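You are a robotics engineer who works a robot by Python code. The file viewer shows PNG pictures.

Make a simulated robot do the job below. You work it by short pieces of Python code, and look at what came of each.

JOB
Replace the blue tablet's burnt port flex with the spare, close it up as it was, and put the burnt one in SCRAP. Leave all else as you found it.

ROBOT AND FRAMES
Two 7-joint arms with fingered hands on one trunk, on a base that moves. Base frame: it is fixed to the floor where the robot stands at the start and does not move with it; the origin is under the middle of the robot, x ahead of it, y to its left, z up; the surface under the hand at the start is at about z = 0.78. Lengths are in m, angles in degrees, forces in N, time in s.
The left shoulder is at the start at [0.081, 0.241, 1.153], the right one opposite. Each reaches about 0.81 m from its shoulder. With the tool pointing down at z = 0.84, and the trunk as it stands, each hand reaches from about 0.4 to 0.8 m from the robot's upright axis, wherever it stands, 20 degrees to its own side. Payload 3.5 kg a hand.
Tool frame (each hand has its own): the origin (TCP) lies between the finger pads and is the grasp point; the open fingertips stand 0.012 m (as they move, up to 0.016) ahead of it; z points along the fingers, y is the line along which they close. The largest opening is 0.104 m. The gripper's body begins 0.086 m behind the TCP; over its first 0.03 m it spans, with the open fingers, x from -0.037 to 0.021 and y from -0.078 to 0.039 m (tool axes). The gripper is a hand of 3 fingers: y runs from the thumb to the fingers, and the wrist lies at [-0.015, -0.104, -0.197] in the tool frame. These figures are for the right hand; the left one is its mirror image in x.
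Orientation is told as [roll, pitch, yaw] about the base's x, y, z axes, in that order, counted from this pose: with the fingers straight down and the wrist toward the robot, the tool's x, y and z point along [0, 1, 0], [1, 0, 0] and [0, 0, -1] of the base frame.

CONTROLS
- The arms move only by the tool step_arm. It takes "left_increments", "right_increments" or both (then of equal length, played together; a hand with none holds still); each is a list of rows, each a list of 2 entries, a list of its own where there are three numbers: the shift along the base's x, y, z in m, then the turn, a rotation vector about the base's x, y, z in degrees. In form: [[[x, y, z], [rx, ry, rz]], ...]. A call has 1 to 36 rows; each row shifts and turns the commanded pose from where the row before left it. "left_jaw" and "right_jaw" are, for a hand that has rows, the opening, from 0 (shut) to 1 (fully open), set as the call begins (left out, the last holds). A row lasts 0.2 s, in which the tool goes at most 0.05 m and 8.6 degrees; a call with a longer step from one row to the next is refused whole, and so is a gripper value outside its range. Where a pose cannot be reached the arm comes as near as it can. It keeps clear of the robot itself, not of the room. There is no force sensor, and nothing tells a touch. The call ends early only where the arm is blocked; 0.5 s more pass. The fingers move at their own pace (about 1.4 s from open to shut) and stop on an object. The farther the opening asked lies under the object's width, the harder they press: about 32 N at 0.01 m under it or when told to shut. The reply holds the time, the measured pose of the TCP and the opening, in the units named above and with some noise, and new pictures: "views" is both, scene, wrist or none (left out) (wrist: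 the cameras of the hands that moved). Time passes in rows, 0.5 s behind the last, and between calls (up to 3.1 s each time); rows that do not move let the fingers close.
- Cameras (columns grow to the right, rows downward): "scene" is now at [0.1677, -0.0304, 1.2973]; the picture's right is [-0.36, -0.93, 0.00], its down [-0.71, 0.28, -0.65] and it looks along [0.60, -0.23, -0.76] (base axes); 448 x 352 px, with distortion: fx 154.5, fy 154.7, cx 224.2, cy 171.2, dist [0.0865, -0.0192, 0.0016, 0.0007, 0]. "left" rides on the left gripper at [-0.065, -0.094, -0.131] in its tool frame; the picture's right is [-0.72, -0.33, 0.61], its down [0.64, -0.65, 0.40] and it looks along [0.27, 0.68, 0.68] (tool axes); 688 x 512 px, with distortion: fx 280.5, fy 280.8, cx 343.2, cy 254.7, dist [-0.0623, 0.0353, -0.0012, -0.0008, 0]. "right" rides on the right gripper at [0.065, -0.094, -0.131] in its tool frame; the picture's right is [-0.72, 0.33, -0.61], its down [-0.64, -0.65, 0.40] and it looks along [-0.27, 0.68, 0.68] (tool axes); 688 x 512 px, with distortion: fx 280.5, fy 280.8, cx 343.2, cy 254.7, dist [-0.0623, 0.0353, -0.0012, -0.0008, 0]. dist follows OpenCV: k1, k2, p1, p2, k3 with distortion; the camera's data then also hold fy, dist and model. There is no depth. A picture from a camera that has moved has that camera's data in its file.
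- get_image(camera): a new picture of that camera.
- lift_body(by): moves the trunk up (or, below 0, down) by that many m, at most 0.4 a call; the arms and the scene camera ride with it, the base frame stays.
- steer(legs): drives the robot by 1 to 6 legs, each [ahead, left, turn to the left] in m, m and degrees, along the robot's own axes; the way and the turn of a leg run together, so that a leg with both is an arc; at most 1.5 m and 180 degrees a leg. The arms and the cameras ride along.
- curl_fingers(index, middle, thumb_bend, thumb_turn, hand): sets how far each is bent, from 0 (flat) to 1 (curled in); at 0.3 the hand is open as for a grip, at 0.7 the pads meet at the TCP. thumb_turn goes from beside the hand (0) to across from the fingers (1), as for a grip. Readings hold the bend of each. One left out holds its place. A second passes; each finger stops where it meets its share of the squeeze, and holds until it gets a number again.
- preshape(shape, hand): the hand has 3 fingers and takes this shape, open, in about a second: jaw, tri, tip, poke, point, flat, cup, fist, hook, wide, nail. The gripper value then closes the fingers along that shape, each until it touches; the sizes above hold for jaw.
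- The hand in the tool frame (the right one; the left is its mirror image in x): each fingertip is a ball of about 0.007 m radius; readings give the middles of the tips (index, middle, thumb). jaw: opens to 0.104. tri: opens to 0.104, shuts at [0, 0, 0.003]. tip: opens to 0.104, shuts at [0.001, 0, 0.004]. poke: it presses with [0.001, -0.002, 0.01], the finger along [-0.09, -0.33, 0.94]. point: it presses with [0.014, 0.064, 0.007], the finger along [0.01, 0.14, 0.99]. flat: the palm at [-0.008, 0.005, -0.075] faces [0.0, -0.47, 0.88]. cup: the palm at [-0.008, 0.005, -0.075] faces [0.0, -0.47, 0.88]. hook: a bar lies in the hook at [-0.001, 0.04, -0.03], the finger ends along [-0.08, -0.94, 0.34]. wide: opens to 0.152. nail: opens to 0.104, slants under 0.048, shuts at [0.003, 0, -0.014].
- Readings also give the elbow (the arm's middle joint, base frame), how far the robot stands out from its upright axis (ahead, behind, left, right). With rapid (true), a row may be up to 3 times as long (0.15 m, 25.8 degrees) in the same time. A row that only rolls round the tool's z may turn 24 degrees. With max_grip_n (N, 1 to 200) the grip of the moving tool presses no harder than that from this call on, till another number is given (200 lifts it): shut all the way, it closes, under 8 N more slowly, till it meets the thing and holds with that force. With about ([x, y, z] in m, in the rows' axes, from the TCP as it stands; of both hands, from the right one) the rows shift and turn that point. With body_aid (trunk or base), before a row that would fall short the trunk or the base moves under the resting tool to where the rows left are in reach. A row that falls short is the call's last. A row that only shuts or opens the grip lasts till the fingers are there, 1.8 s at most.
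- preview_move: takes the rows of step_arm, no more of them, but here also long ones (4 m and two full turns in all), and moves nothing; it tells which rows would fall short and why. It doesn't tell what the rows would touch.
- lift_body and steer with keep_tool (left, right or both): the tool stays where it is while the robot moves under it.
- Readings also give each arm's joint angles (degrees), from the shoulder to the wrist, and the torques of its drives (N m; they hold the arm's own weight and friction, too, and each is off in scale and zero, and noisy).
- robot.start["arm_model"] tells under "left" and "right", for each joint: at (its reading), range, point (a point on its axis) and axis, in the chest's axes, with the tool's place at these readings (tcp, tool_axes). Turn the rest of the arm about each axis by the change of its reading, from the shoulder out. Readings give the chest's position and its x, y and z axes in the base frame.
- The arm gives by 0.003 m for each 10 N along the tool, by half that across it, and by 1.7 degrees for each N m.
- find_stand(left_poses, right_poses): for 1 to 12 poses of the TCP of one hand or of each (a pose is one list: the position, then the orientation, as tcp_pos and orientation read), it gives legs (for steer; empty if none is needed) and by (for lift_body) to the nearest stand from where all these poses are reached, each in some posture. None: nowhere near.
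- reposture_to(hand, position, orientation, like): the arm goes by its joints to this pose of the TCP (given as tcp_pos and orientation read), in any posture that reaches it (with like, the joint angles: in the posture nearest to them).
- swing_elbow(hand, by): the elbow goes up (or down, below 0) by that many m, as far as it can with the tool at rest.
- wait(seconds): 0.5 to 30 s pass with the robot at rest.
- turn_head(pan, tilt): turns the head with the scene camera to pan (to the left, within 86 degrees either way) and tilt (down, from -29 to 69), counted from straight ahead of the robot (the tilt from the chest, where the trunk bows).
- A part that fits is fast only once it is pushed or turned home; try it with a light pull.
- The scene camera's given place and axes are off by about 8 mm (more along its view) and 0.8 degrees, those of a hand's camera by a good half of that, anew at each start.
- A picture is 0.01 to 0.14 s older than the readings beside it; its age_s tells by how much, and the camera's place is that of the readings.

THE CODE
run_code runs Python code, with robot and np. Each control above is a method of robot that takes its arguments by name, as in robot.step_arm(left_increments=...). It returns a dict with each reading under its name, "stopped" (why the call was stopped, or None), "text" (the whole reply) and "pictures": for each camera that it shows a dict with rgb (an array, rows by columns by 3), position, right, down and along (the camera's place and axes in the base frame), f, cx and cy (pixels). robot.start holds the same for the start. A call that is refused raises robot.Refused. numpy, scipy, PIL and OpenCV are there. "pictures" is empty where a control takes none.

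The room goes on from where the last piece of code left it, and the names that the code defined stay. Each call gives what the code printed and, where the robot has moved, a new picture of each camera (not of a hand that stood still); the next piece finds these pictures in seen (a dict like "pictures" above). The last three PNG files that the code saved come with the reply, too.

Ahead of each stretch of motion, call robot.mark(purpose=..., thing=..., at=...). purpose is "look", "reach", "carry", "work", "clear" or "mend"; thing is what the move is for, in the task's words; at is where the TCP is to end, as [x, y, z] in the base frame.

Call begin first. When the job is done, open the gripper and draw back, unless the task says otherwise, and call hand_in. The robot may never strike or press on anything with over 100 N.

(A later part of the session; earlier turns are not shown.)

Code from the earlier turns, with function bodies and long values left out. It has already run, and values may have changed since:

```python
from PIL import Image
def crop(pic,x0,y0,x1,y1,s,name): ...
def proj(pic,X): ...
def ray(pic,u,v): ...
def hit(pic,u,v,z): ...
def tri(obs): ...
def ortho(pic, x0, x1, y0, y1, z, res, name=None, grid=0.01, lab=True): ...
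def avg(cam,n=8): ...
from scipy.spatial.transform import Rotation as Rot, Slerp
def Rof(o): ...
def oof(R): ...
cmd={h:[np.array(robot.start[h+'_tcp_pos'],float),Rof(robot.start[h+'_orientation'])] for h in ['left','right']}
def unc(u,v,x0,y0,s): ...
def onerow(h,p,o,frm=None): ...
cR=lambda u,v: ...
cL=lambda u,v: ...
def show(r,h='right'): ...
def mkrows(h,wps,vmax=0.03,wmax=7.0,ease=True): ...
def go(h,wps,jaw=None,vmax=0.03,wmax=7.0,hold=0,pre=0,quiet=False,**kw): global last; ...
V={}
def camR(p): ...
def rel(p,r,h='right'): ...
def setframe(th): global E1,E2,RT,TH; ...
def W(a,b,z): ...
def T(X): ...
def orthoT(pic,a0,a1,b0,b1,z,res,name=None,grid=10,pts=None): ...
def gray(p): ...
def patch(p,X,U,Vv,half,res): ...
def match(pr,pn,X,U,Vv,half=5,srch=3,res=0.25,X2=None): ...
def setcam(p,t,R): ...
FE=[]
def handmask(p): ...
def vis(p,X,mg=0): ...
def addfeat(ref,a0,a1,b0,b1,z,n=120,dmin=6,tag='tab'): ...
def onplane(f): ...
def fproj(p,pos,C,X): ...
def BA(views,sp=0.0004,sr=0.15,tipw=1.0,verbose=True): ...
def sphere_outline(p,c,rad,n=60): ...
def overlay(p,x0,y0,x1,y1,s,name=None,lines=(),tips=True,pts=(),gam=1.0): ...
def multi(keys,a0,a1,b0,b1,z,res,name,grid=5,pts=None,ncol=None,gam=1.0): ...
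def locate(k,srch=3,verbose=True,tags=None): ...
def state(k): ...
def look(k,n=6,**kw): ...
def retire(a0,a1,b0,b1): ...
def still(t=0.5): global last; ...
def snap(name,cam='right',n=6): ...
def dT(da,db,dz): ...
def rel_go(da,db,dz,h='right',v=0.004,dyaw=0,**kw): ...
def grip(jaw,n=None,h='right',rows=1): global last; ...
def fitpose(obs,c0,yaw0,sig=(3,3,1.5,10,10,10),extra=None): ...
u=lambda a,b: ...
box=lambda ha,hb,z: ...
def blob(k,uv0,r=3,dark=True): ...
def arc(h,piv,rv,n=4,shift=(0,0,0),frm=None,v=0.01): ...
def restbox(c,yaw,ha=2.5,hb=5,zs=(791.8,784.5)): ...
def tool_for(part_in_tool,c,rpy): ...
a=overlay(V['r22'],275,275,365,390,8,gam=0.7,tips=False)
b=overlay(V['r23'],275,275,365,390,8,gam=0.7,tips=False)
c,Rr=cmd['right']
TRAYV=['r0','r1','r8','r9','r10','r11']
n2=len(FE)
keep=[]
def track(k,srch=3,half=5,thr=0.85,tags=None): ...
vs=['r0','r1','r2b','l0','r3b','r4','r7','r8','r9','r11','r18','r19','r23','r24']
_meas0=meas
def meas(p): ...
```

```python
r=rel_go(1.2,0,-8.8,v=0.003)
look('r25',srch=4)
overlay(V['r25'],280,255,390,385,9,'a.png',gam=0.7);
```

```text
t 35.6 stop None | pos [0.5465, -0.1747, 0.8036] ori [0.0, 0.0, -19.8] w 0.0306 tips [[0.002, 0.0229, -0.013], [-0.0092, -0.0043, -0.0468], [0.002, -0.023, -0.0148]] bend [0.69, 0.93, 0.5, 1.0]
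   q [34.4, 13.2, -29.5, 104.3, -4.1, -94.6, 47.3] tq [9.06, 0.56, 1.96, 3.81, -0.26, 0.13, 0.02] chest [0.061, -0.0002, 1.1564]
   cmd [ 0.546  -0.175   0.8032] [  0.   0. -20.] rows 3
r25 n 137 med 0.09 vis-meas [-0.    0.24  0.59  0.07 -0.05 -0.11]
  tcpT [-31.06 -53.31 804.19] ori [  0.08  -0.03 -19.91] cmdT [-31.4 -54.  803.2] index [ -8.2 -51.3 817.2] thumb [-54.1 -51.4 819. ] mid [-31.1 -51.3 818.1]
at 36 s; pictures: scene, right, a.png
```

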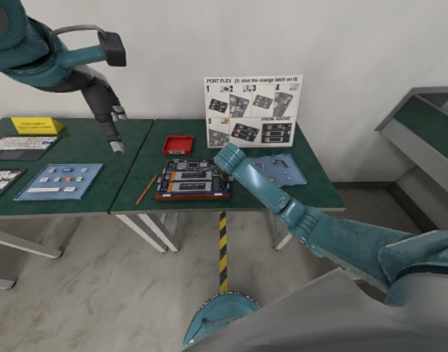

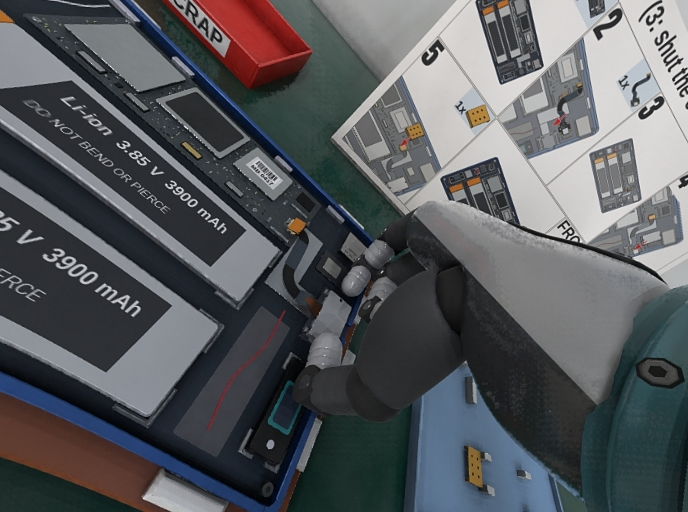

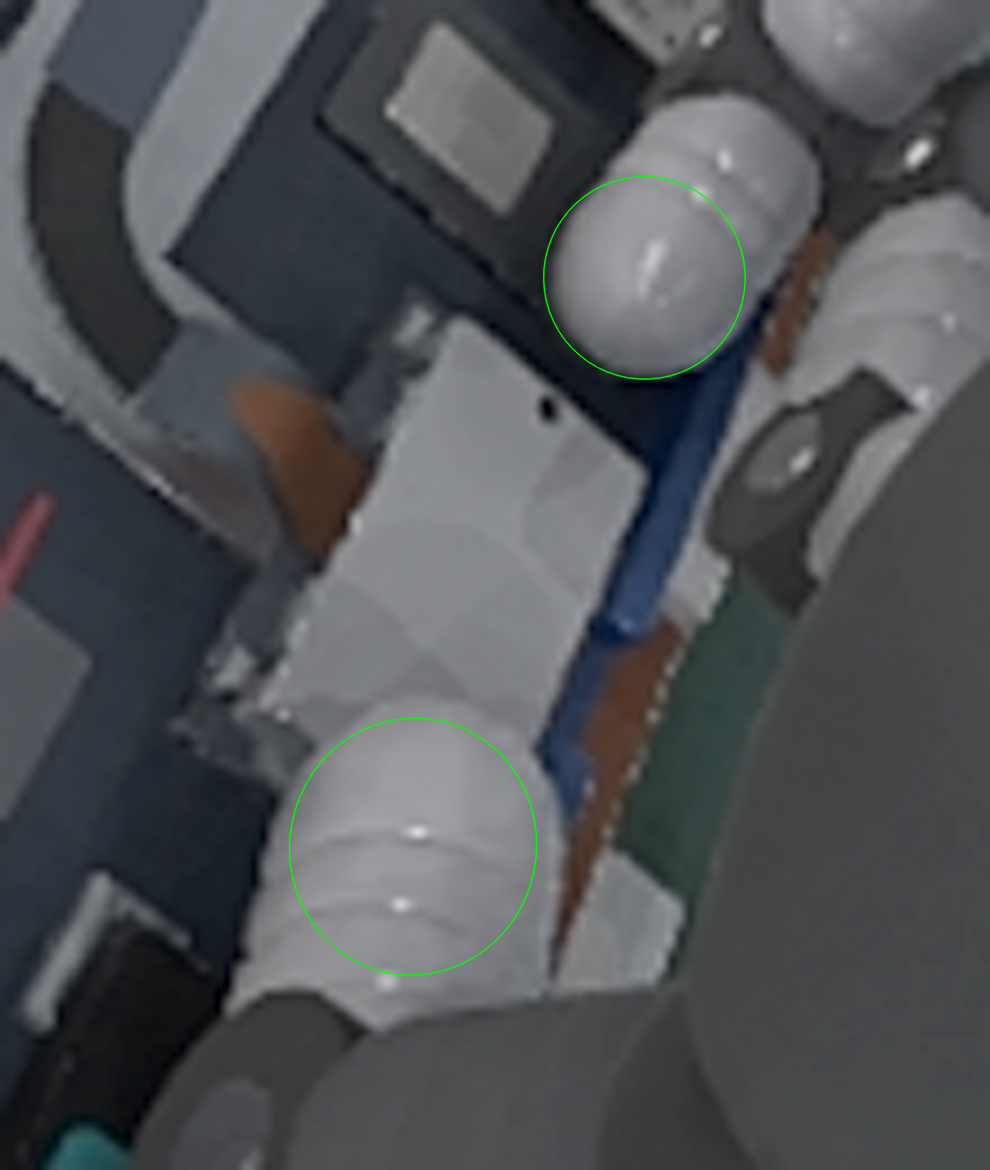

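```python
r=rel_go(-0.9,0,0.2,v=0.002)
grip(0,6)
look('r26',srch=4)
overlay(V['r26'],280,255,390,385,9,'a.png',gam=0.7);
```

```text
t 36.2 stop None | pos [0.5454, -0.1746, 0.8034] ori [0.0, 0.1, -19.8] w 0.031 tips [[0.002, 0.0229, -0.013], [-0.0092, -0.0043, -0.0468], [0.0026, -0.0247, -0.0148]] bend [0.69, 0.93, 0.5, 1.0]
   q [34.3, 13.2, -29.5, 104.5, -4.2, -94.7, 47.4] tq [9.31, 0.68, 2.05, 4.28, -0.44, 0.46, 0.1] chest [0.0611, -0.0002, 1.1563]
   cmd [ 0.5452 -0.1747  0.8034] [  0.   0. -20.] rows 1
t 37.3 stop None | pos [0.5457, -0.1748, 0.8034] ori [0.1, 0.1, -20.0] w 0.0264 tips [[0.0022, 0.0199, -0.0138], [-0.0091, -0.0039, -0.0514], [0.0016, -0.0216, -0.0149]] bend [0.71, 0.96, 0.5, 1.0]
   q [34.3, 13.2, -29.5, 104.5, -4.2, -94.6, 47.4] tq [10.02, -0.02, 2.05, 4.4, -0.3, 0.34, 0.05] chest [0.0612, -0.0002, 1.1563]
r26 n 136 med 0.11 vis-meas [-0.71  0.33  0.25 -0.05 -0.08 -0.07]
  tcpT [-32.49 -53.59 803.65] ori [  0.08   0.01 -20.07] cmdT [-32.3 -54.  803.4] index [-12.6 -51.4 817.4] thumb [-54.1 -52.  818.6] mid [-33.3 -51.7 818. ]
at 37 s; pictures: scene, right, a.png
```

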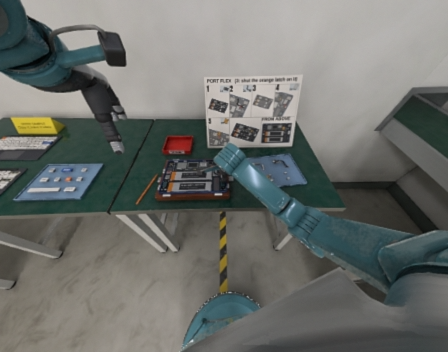

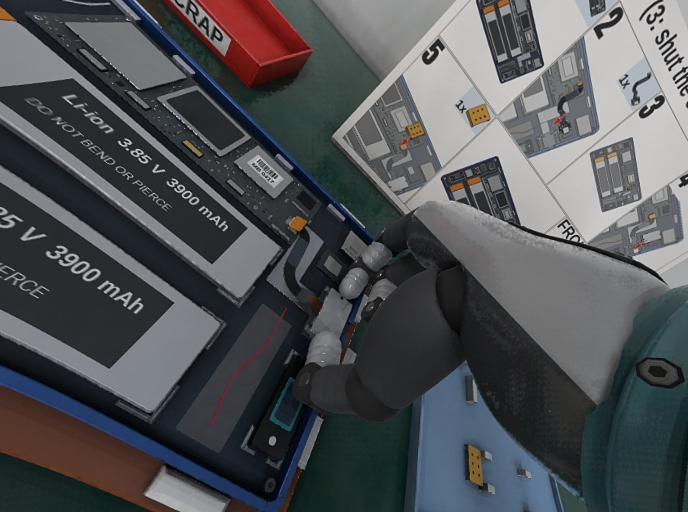

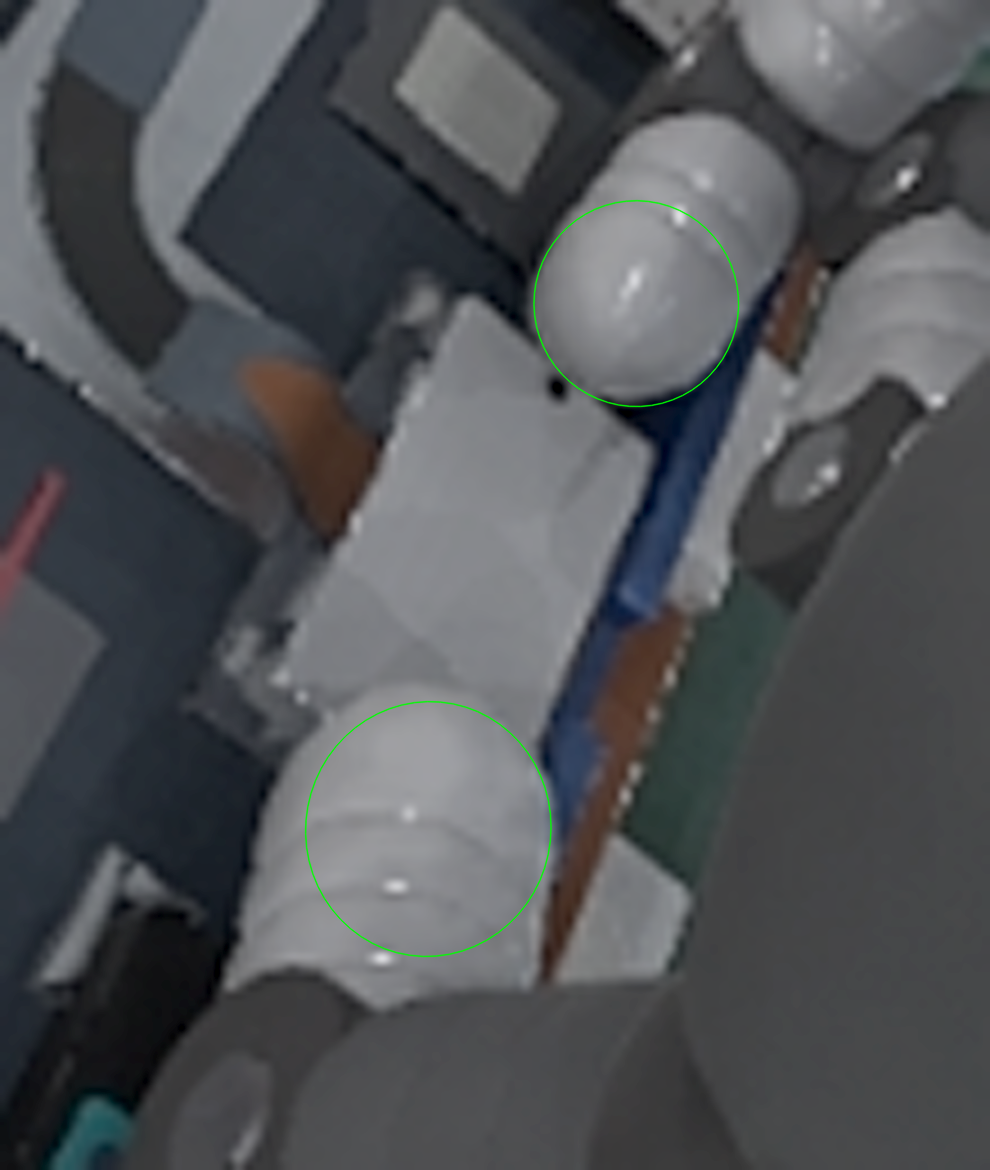

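```python
robot.mark(purpose='work',thing='silver port bracket (pull it off)',at=list(map(float,cmd['right'][0]+[0,0,0.007])))
c,Rr=cmd['right']
r=go('right',[(c+dT(0,0,1.2),Rr,0.0004),(c+dT(0,0,7),Rr,0.002)])
look('r27',srch=4)
overlay(V['r27'],280,255,390,385,9,'a.png',gam=0.7);
```

```text
t 38.8 stop None | pos [0.5459, -0.1734, 0.8097] ori [0.1, 0.2, -20.0] w 0.0261 tips [[0.0022, 0.0199, -0.0138], [-0.0087, -0.0025, -0.058], [0.0016, -0.0216, -0.0149]] bend [0.71, 1.0, 0.5, 1.0]
   q [34.8, 13.1, -29.3, 105.2, -4.0, -95.8, 47.1] tq [11.08, 0.34, 2.64, 4.76, -0.53, 0.41, 0.02] chest [0.0612, -0.0001, 1.1563]
   cmd [ 0.5452 -0.1747  0.8104] [  0.   0. -20.] rows 6
r27 n 135 med 0.1 vis-meas [-0.38 -0.89 -5.87  1.24 -0.63 -0.02]
  tcpT [-32.44 -53.43 803.83] ori [  1.49   0.03 -20.01] cmdT [-32.3 -54.  810.4] index [-12.5 -51.6 817.7] thumb [-54.  -52.2 818.8] mid [-33.3 -51.9 818.2]
at 39 s; pictures: scene, right, a.png
```

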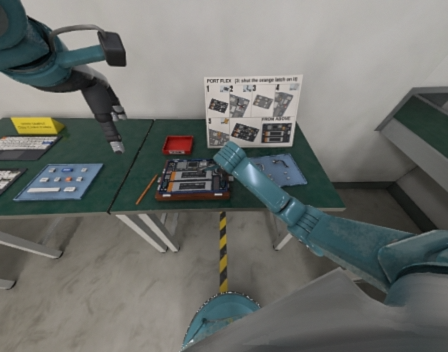

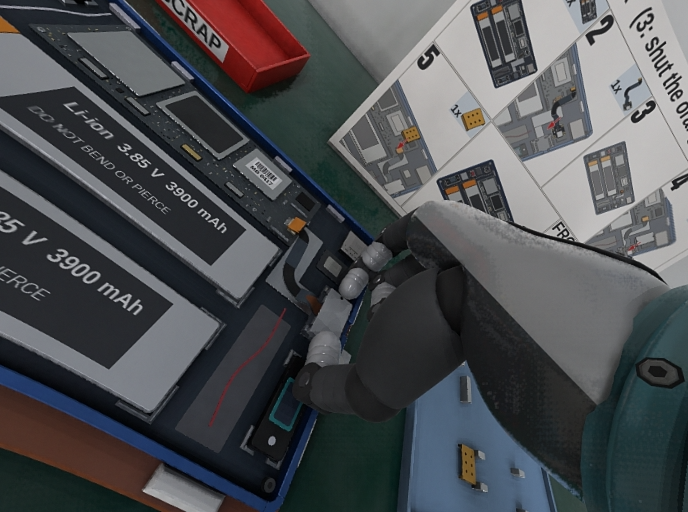

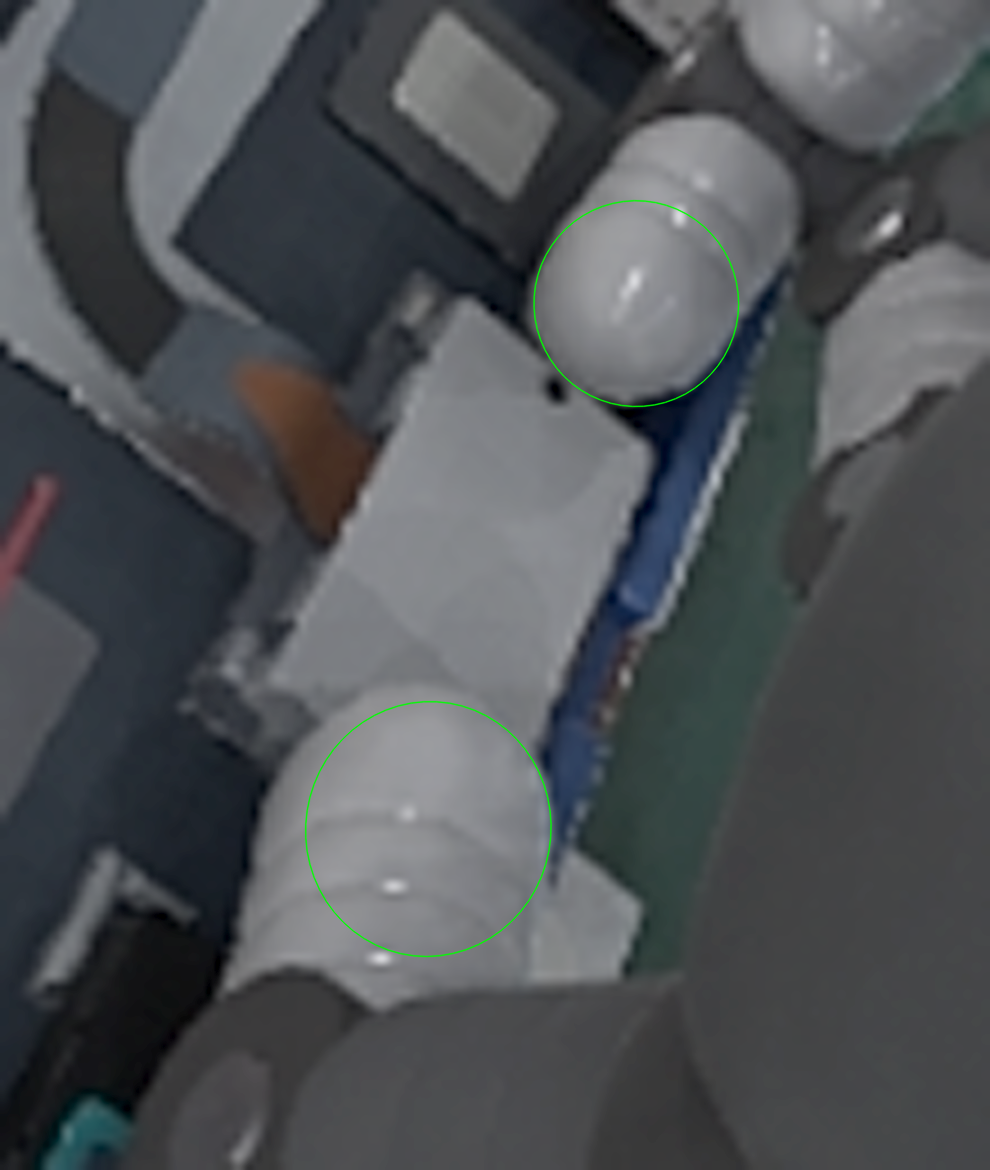

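```python
robot.mark(purpose='mend',thing='tablet back down into its holder',at=list(map(float,cmd['right'][0]+[0,0,-0.007])))
r=rel_go(0,0,-7,v=0.0018)
look('r28',srch=4)
grip(0.31)
look('r29',srch=4)
a=overlay(V['r25'],130,380,340,512,3.5,tips=False);b=overlay(V['r29'],130,380,340,512,3.5,tips=False)
Image.fromarray(np.hstack([a,b])).save('b.png')
overlay(V['r29'],280,255,390,385,9,'a.png',gam=0.7);
```

```text
t 39.9 stop None | pos [0.545, -0.1744, 0.8043] ori [0.1, 0.1, -20.0] w 0.0261 tips [[0.0022, 0.0199, -0.0138], [-0.0087, -0.0025, -0.058], [0.0016, -0.0216, -0.0149]] bend [0.71, 1.0, 0.5, 1.0]
   q [34.3, 13.1, -29.4, 104.5, -4.2, -94.6, 47.3] tq [10.43, 0.71, 2.3, 4.65, -0.48, 0.42, 0.06] chest [0.0611, -0.0002, 1.1563]
   cmd [ 0.5452 -0.1747  0.8034] [  0.   0. -20.] rows 4
r28 n 135 med 0.1 vis-meas [ 0.17  0.22 -0.56 -0.03 -0.08 -0.07]
  tcpT [-32.4  -53.56 803.74] ori [  0.1    0.02 -20.07] cmdT [-32.3 -54.  803.4] index [-12.5 -51.4 817.5] thumb [-54.  -52.  818.6] mid [-33.2 -51.7 818.1]
t 41.2 stop None | pos [0.5451, -0.1745, 0.8046] ori [0.1, 0.1, -20.0] w 0.0313 tips [[0.0019, 0.0229, -0.013], [-0.0089, -0.0041, -0.0479], [0.0016, -0.0244, -0.0158]] bend [0.7, 0.94, 0.5, 1.0]
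   q [34.3, 13.1, -29.4, 104.5, -4.3, -94.7, 47.3] tq [9.61, 0.54, 2.21, 4.28, -0.37, 0.38, 0.06] chest [0.0611, -0.0002, 1.1563]
r29 n 135 med 0.11 vis-meas [ 0.11  0.23 -0.5  -0.07 -0.11 -0.08]
  tcpT [-32.33 -53.61 804.1 ] ori [  0.07  -0.02 -20.08] cmdT [-32.3 -54.  803.4] index [ -9.4 -51.8 817.1] thumb [-56.7 -52.  819.9] mid [-33.1 -51.9 818.5]
at 41 s; pictures: scene, right, b.png, a.png
```

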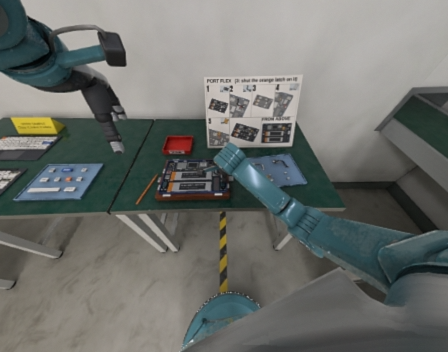

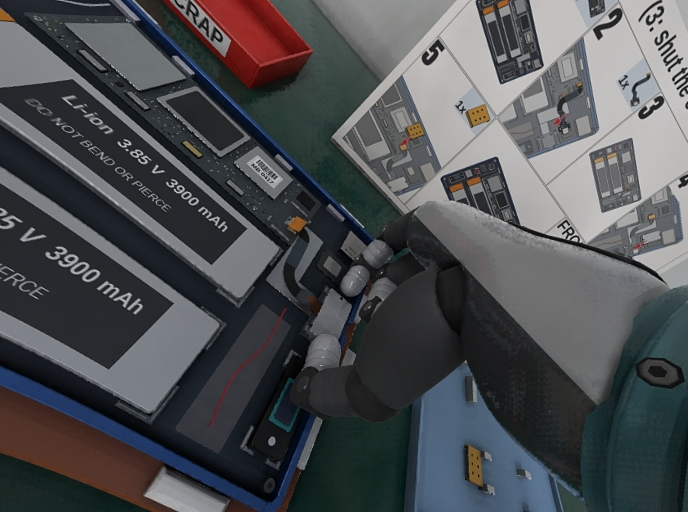

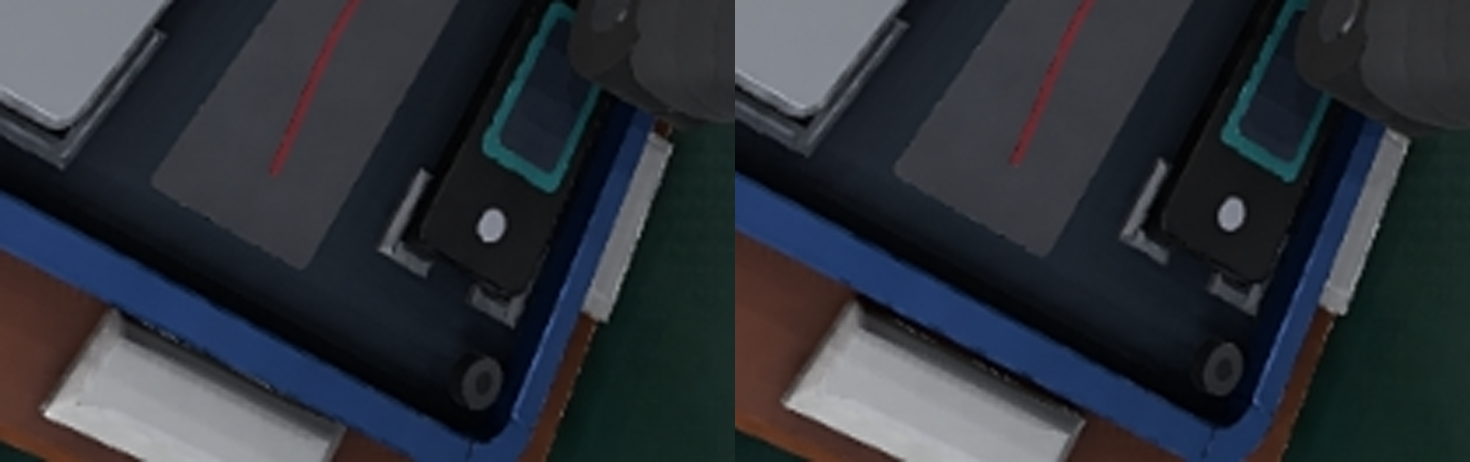

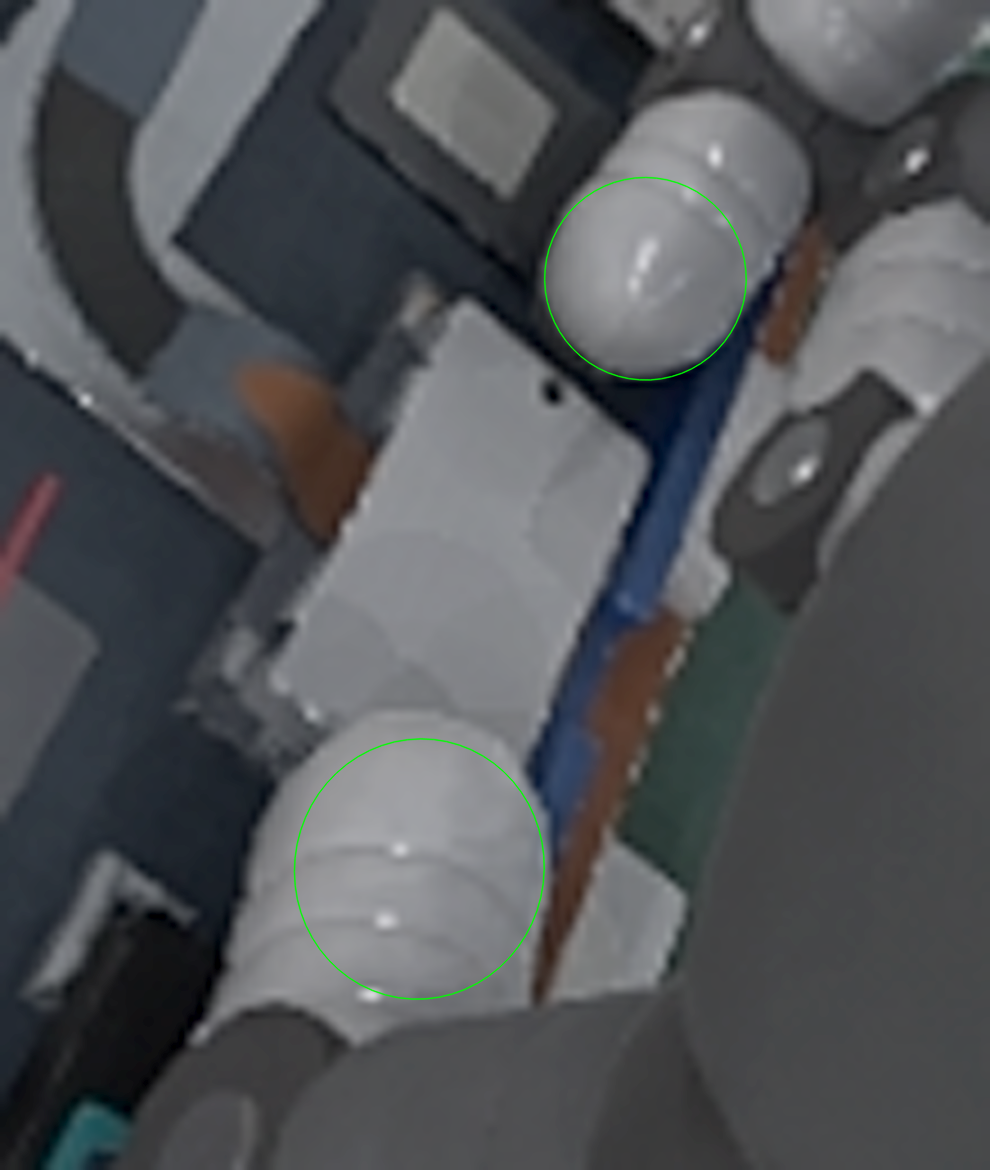

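```python
robot.mark(purpose='reach',thing='silver port bracket',at=list(map(float,cmd['right'][0]+[0,0,0.0011])))
c,Rr=cmd['right']
r=go('right',[(c+dT(0.0,0,1.2),Rot.from_rotvec(E2*1.0,degrees=True).as_matrix()@Rr)],vmax=0.002)
look('r30',srch=4)
grip(0,6)
look('r31',srch=4)
overlay(V['r31'],280,255,390,385,9,'a.png',gam=0.7);
```

```text
t 41.8 stop None | pos [0.5455, -0.174, 0.8056] ori [0.1, 1.0, -20.0] w 0.0312 tips [[0.0019, 0.0229, -0.013], [-0.0089, -0.0041, -0.0479], [0.0016, -0.0244, -0.0158]] bend [0.7, 0.93, 0.5, 1.0]
   q [34.8, 12.9, -29.0, 104.1, -3.4, -95.4, 46.8] tq [9.42, 0.94, 2.22, 3.9, -0.33, 0.45, 0.05] chest [0.0611, -0.0002, 1.1563]
   cmd [ 0.5452 -0.1747  0.8046] [  0.   1. -20.] rows 1
r30 n 135 med 0.09 vis-meas [-0.42 -0.59 -0.61 -0.03  0.01 -0.08]
  tcpT [-32.65 -53.83 804.99] ori [  0.07   1.   -20.08] cmdT [-32.3 -54.  804.6] index [ -9.5 -52.  817.6] thumb [-56.8 -52.2 821.2] mid [-33.1 -52.1 819.4]
t 47.0 stop None | pos [0.5463, -0.1756, 0.8051] ori [0.1, 0.9, -20.0] w 0.0177 tips [[0.0017, 0.0178, -0.0137], [-0.01, -0.0016, -0.0591], [0.003, -0.0115, -0.0173]] bend [0.72, 1.0, 0.5, 1.0]
   q [34.9, 12.9, -28.9, 104.0, -3.3, -95.3, 46.8] tq [8.21, -0.33, 1.27, 4.12, 0.28, -0.25, 0.01] chest [0.0614, -0.0003, 1.1563]
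r31 n 138 med 0.12 vis-meas [0.65 0.38 0.17 0.02 0.01 0.07]
  tcpT [-30.29 -54.09 805.27] ori [  0.11   0.92 -19.93] cmdT [-32.3 -54.  804.6] index [-12.3 -52.4 818.7] thumb [-41.5 -51.1 822.8] mid [-26.9 -51.8 820.7]
at 47 s; pictures: scene, right, a.png
```

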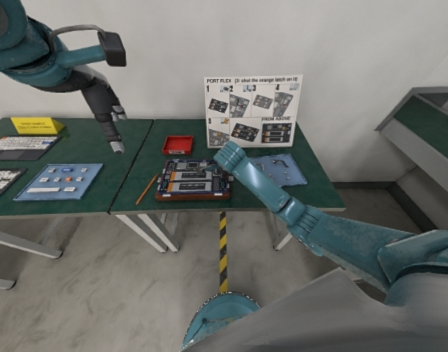

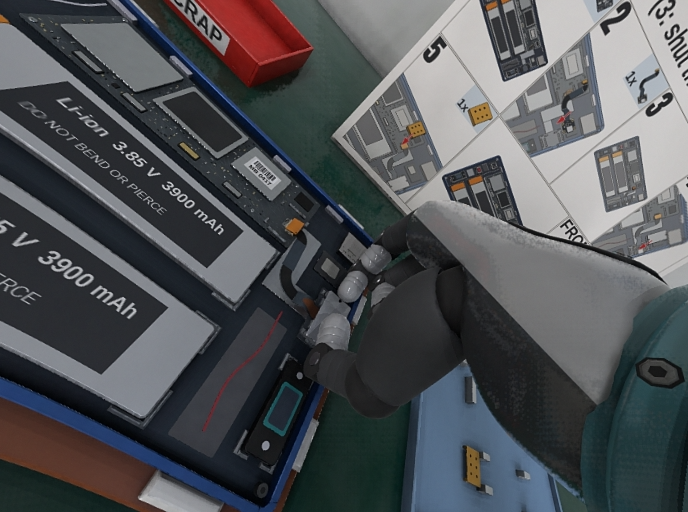

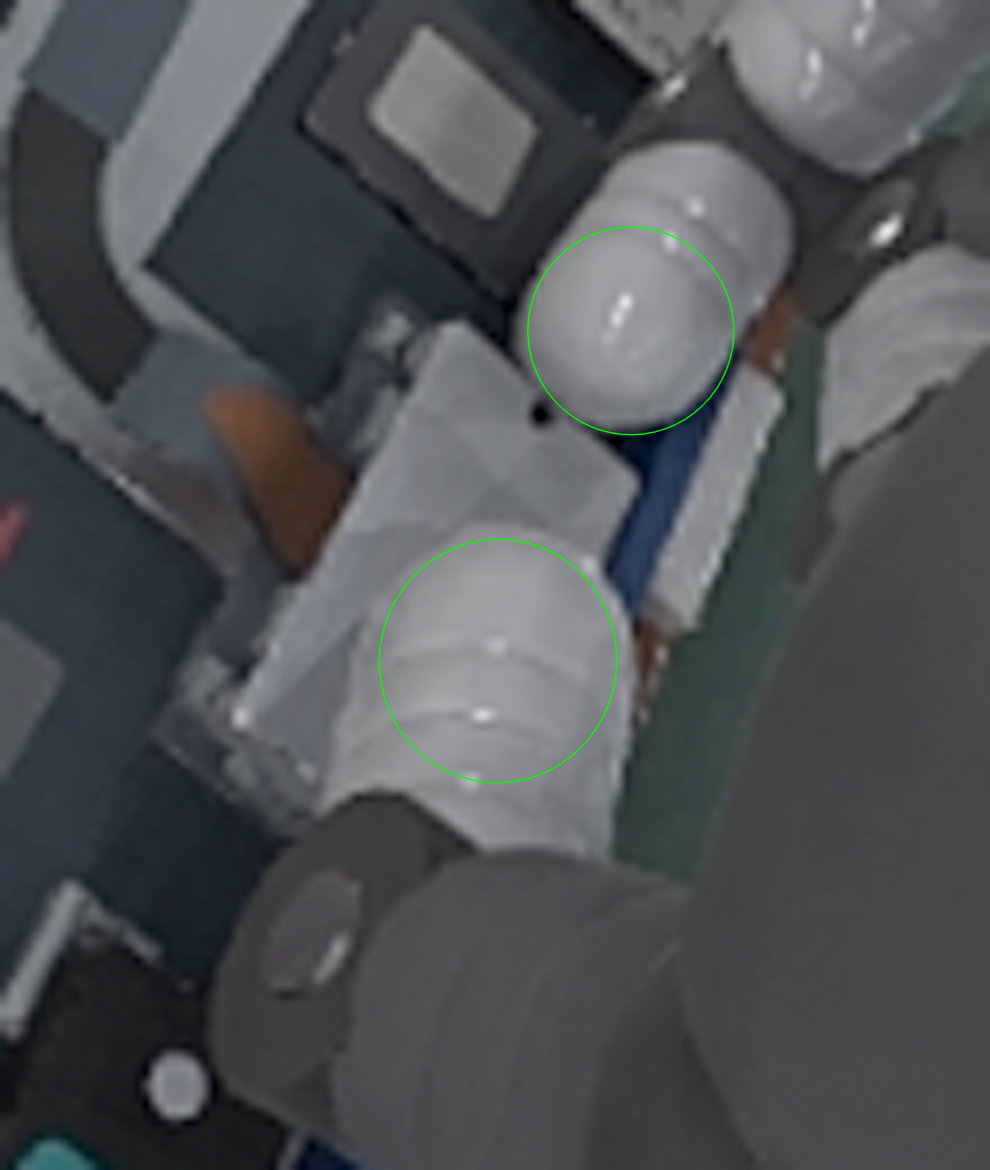

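```python
grip(0.31)
look('r32',srch=4)
for yaw in [-70,-85,-100]:
    rows,_,_=mkrows('left',[([0.61,0.02,0.97],[0,0,yaw*0.8]),(W(12,75,860),[0,0,yaw]),(W(12,75,815),[0,0,yaw])])
    print(yaw,robot.preview_move(left_increments=rows)['text'])
multi(['r3b','r24'],-20,50,0,150,810,0.2,'a.png',grid=10)
```

```text
t 50.1 stop None | pos [0.5444, -0.1749, 0.8057] ori [0.1, 0.9, -20.0] w 0.0329 tips [[0.0029, 0.0231, -0.0144], [-0.0088, -0.0022, -0.0468], [0.002, -0.0239, -0.0147]] bend [0.7, 0.93, 0.5, 1.0]
   q [34.7, 12.9, -29.0, 104.1, -3.4, -95.4, 46.8] tq [9.79, 0.56, 2.1, 4.21, -0.37, 0.4, 0.07] chest [0.0611, -0.0002, 1.1563]
r32 n 137 med 0.09 vis-meas [ 0.98  0.64 -1.11  0.04  0.1   0.12]
  tcpT [-31.98 -53.82 804.59] ori [  0.1    1.01 -19.88] cmdT [-32.3 -54.  804.6] index [ -8.6 -50.9 818.6] thumb [-55.6 -51.9 819.7] mid [-32.1 -51.4 819.2]
-70 every row is in reach
left fingertips at the last pose, as now bent (base frame): [[0.645, -0.125, 0.812], [0.661, -0.12, 0.811], [0.61, -0.013, 0.813]]
-85 left hand would fall short: row 14, 15, 16 (row 14: the arm is stretched; short by 0.016 m and 2.0 degrees; the last pose is in reach with the trunk moved by -0.15 m; with body_aid the robot looks for a place from which the rows are in reach)
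left fingertips at the last pose, as now bent (base frame): [[0.63, -0.127, 0.812], [0.647, -0.126, 0.811], [0.625, -0.01, 0.813]]
-100 left hand would fall short: row 15, 16, 17, 18 (row 15: the arm is stretched; short by 0.03 m and 4.0 degrees; the last pose is in reach with the trunk moved by -0.1 m; with body_aid the robot looks for a place from which the rows are in reach)
left fingertips at the last pose, as now bent (base frame): [[0.615, -0.124, 0.812], [0.631, -0.128, 0.811], [0.641, -0.01, 0.813]]
at 50 s; pictures: scene, right, a.png
```

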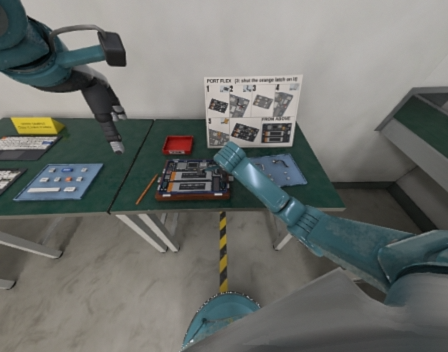

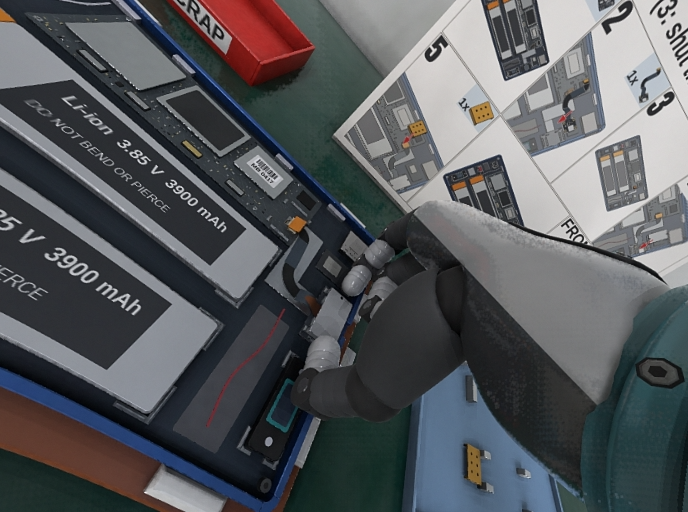

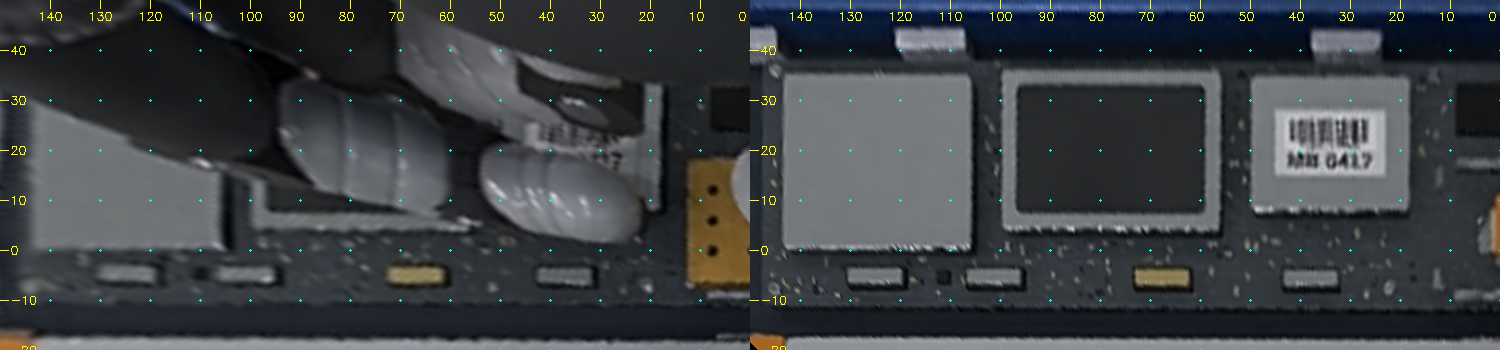

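```python
oL=[0,-15,-75]
RL=Rof(oL);tipL=np.array([-0.001,-0.002,0.010])
def ltcp(a,b,z): return W(a,b,z)-RL@tipL
wl=[([0.585,0.035,0.98],[0,-10,-55]),(ltcp(14,80,860),oL),(ltcp(14,80,822),oL,0.015)]
rows,_,_=mkrows('left',wl+[(ltcp(14,80,805),oL)]);print(robot.preview_move(left_increments=rows)['text'])
robot.mark(purpose='reach',thing='tablet (hold it down)',at=list(map(float,ltcp(14,80,809))))
last=robot.preshape(shape='poke',hand='left');show(last,'left')
r=go('left',wl)
look('r33',srch=4)
snap('l1','left');V['l1']['free']=True;locate('l1',srch=8)
overlay(V['l1'],300,200,560,440,5,'a.png',gam=0.7);
```

```text
every row is in reach
left fingertips at the last pose, as now bent (base frame): [[0.644, -0.12, 0.827], [0.661, -0.117, 0.826], [0.62, -0.009, 0.798]]
t 51.8 stop None | pos [0.5001, 0.0674, 1.1101] ori [0.0, 0.0, -0.1] w 0.0001 tips [[-0.0013, 0.0047, 0.0048], [0.0089, -0.0036, -0.0438], [-0.0125, 0.0009, -0.0374]] bend [0.67, 0.91, 1.0, 0.92]
   q [98.2, 19.7, -57.2, 109.0, 58.3, -115.1, 71.3] tq [11.92, 0.56, 5.47, -0.91, -0.37, 0.13, 0.0] chest [0.0611, -0.0002, 1.1563]
t 55.4 stop None | pos [0.6349, -0.0635, 0.8316] ori [-0.3, -15.0, -74.6] w 0.0001 tips [[-0.0022, 0.0004, 0.004], [0.0084, -0.0039, -0.0471], [-0.0052, -0.003, -0.0407]] bend [0.71, 0.93, 1.0, 1.0]
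   q [74.5, -2.1, -58.1, 33.2, 94.2, -52.5, -62.4] tq [14.75, -1.49, 3.33, 2.81, 0.61, 0.38, 0.05] chest [0.0613, -0.0001, 1.1564]
   cmd [ 0.6353 -0.0637  0.8322] [  0. -15. -75.] rows 16
r33 n 136 med 0.12 vis-meas [ 1.02  0.57 -1.15 -0.01  0.03  0.12]
  tcpT [-31.75 -53.82 804.45] ori [  0.08   1.02 -19.88] cmdT [-32.3 -54.  804.6] index [ -8.4 -50.9 818.4] thumb [-55.4 -51.9 819.6] mid [-31.9 -51.4 819. ]
l1 n 128 med 0.2 vis-meas [-0.25 -0.54  0.65  0.22 -0.06 -0.01]
  tcpT [ 13.96  80.61 832.53] ori [ -0.18 -14.8  -74.64] cmdT [ 14.44  81.11 832.18] index [ 13.   78.2 828.8] thumb [  2.1  88.5 871.1] mid [  7.5  83.4 850. ]
at 55 s; pictures: scene, left, a.png
```

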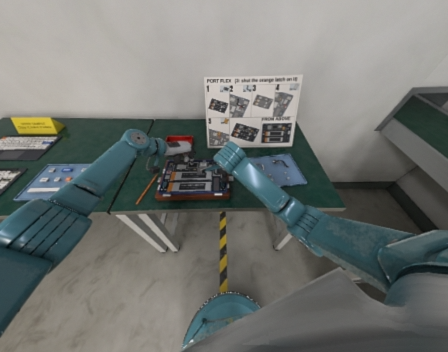

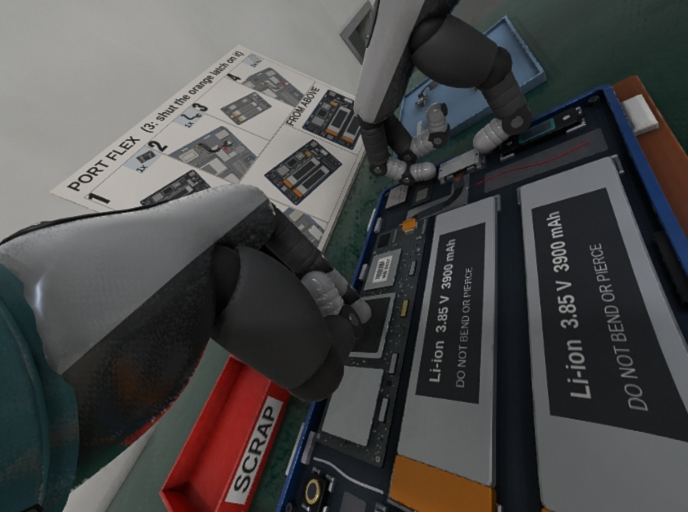

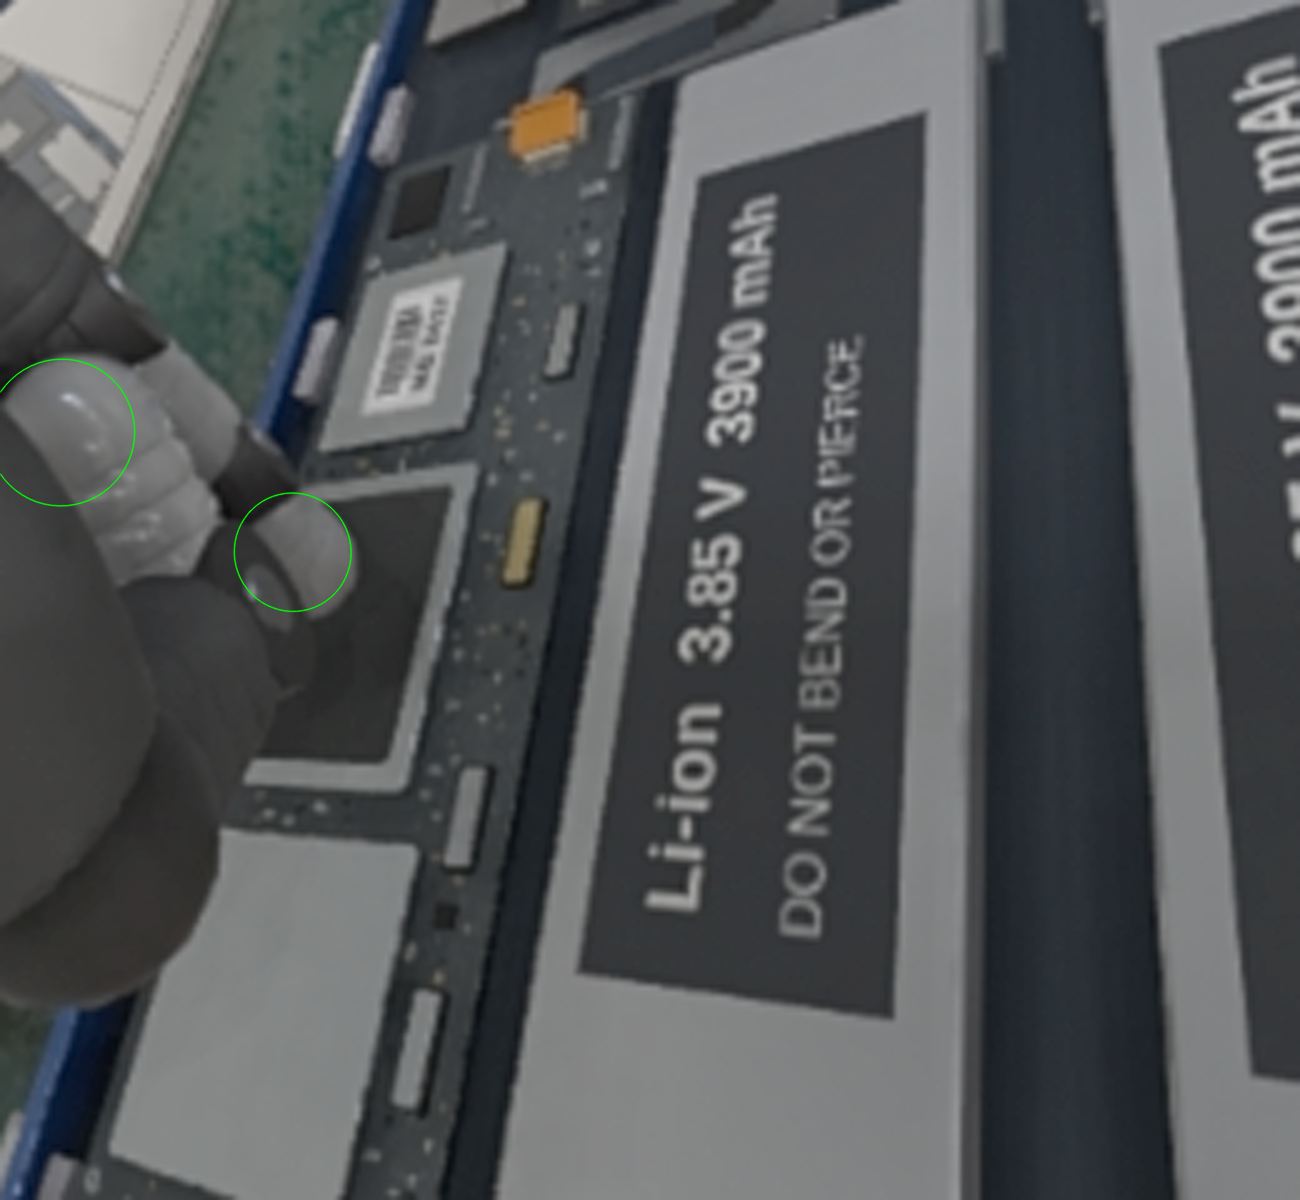

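```python
def go2(wl,wr,vl=0.004,vr=0.004,**kw):
    global last
    a,pl,Rl=mkrows('left',wl,vl);b,pr,Rr=mkrows('right',wr,vr)
    n=max(len(a),len(b));Z=[[0,0,0],[0,0,0]]
    last=robot.step_arm(left_increments=a+[Z]*(n-len(a)),right_increments=b+[Z]*(n-len(b)),**kw)
    cmd['left']=[pl,Rl];cmd['right']=[pr,Rr];show(last,'left');show(last)
    if last['stopped']: print(last['text'])
    return last
r=go2([(cmd['left'][0]+dT(0,0,-14.5),cmd['left'][1])],[(W(-32.3,-53.8,803.5),[0,0,-20])],vl=0.003,vr=0.001)
look('r34',srch=4)
snap('l2','left');locate('l2',srch=4)
overlay(V['l2'],385,110,535,245,9,'a.png',gam=0.6,tips=False);
```

```text
t 56.7 stop None | pos [0.6344, -0.0631, 0.8195] ori [-0.2, -15.1, -74.6] w 0.0001 tips [[-0.0022, 0.0004, 0.004], [0.0084, -0.0039, -0.0471], [-0.0052, -0.003, -0.0407]] bend [0.71, 0.93, 1.0, 1.0]
   q [75.6, -3.5, -62.4, 28.2, 101.0, -50.8, -67.0] tq [13.35, -1.21, 2.43, 1.08, 0.2, 0.05, -0.03] chest [0.0607, -0.0001, 1.1562]
t 56.7 stop None | pos [0.5457, -0.1726, 0.8036] ori [0.1, 0.2, -20.0] w 0.0329 tips [[0.0029, 0.0231, -0.0144], [-0.0088, -0.0022, -0.0468], [0.002, -0.0239, -0.0147]] bend [0.7, 0.93, 0.5, 1.0]
   q [34.3, 13.0, -29.3, 104.5, -4.1, -94.8, 47.2] tq [9.7, 0.18, 2.14, 4.15, -0.38, 0.41, 0.07] chest [0.0607, -0.0001, 1.1562]
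r34 n 133 med 0.11 vis-meas [ 0.46 -1.86  0.37 -0.   -0.05  0.11]
  tcpT [-32.06 -53.71 803.97] ori [  0.11   0.15 -19.89] cmdT [-32.3 -53.8 803.5] index [ -8.9 -50.8 818.3] thumb [-55.9 -51.8 818.7] mid [-32.4 -51.3 818.5]
l2 n 126 med 0.18 vis-meas [ 1.33 -0.65  1.54  0.2  -0.07 -0.04]
  tcpT [ 14.7   80.73 821.04] ori [ -0.08 -14.93 -74.68] cmdT [ 14.44  81.11 817.68] index [ 13.7  78.3 817.3] thumb [  2.8  88.7 859.6] mid [  8.2  83.5 838.4]
at 57 s; pictures: scene, left, a.png
```

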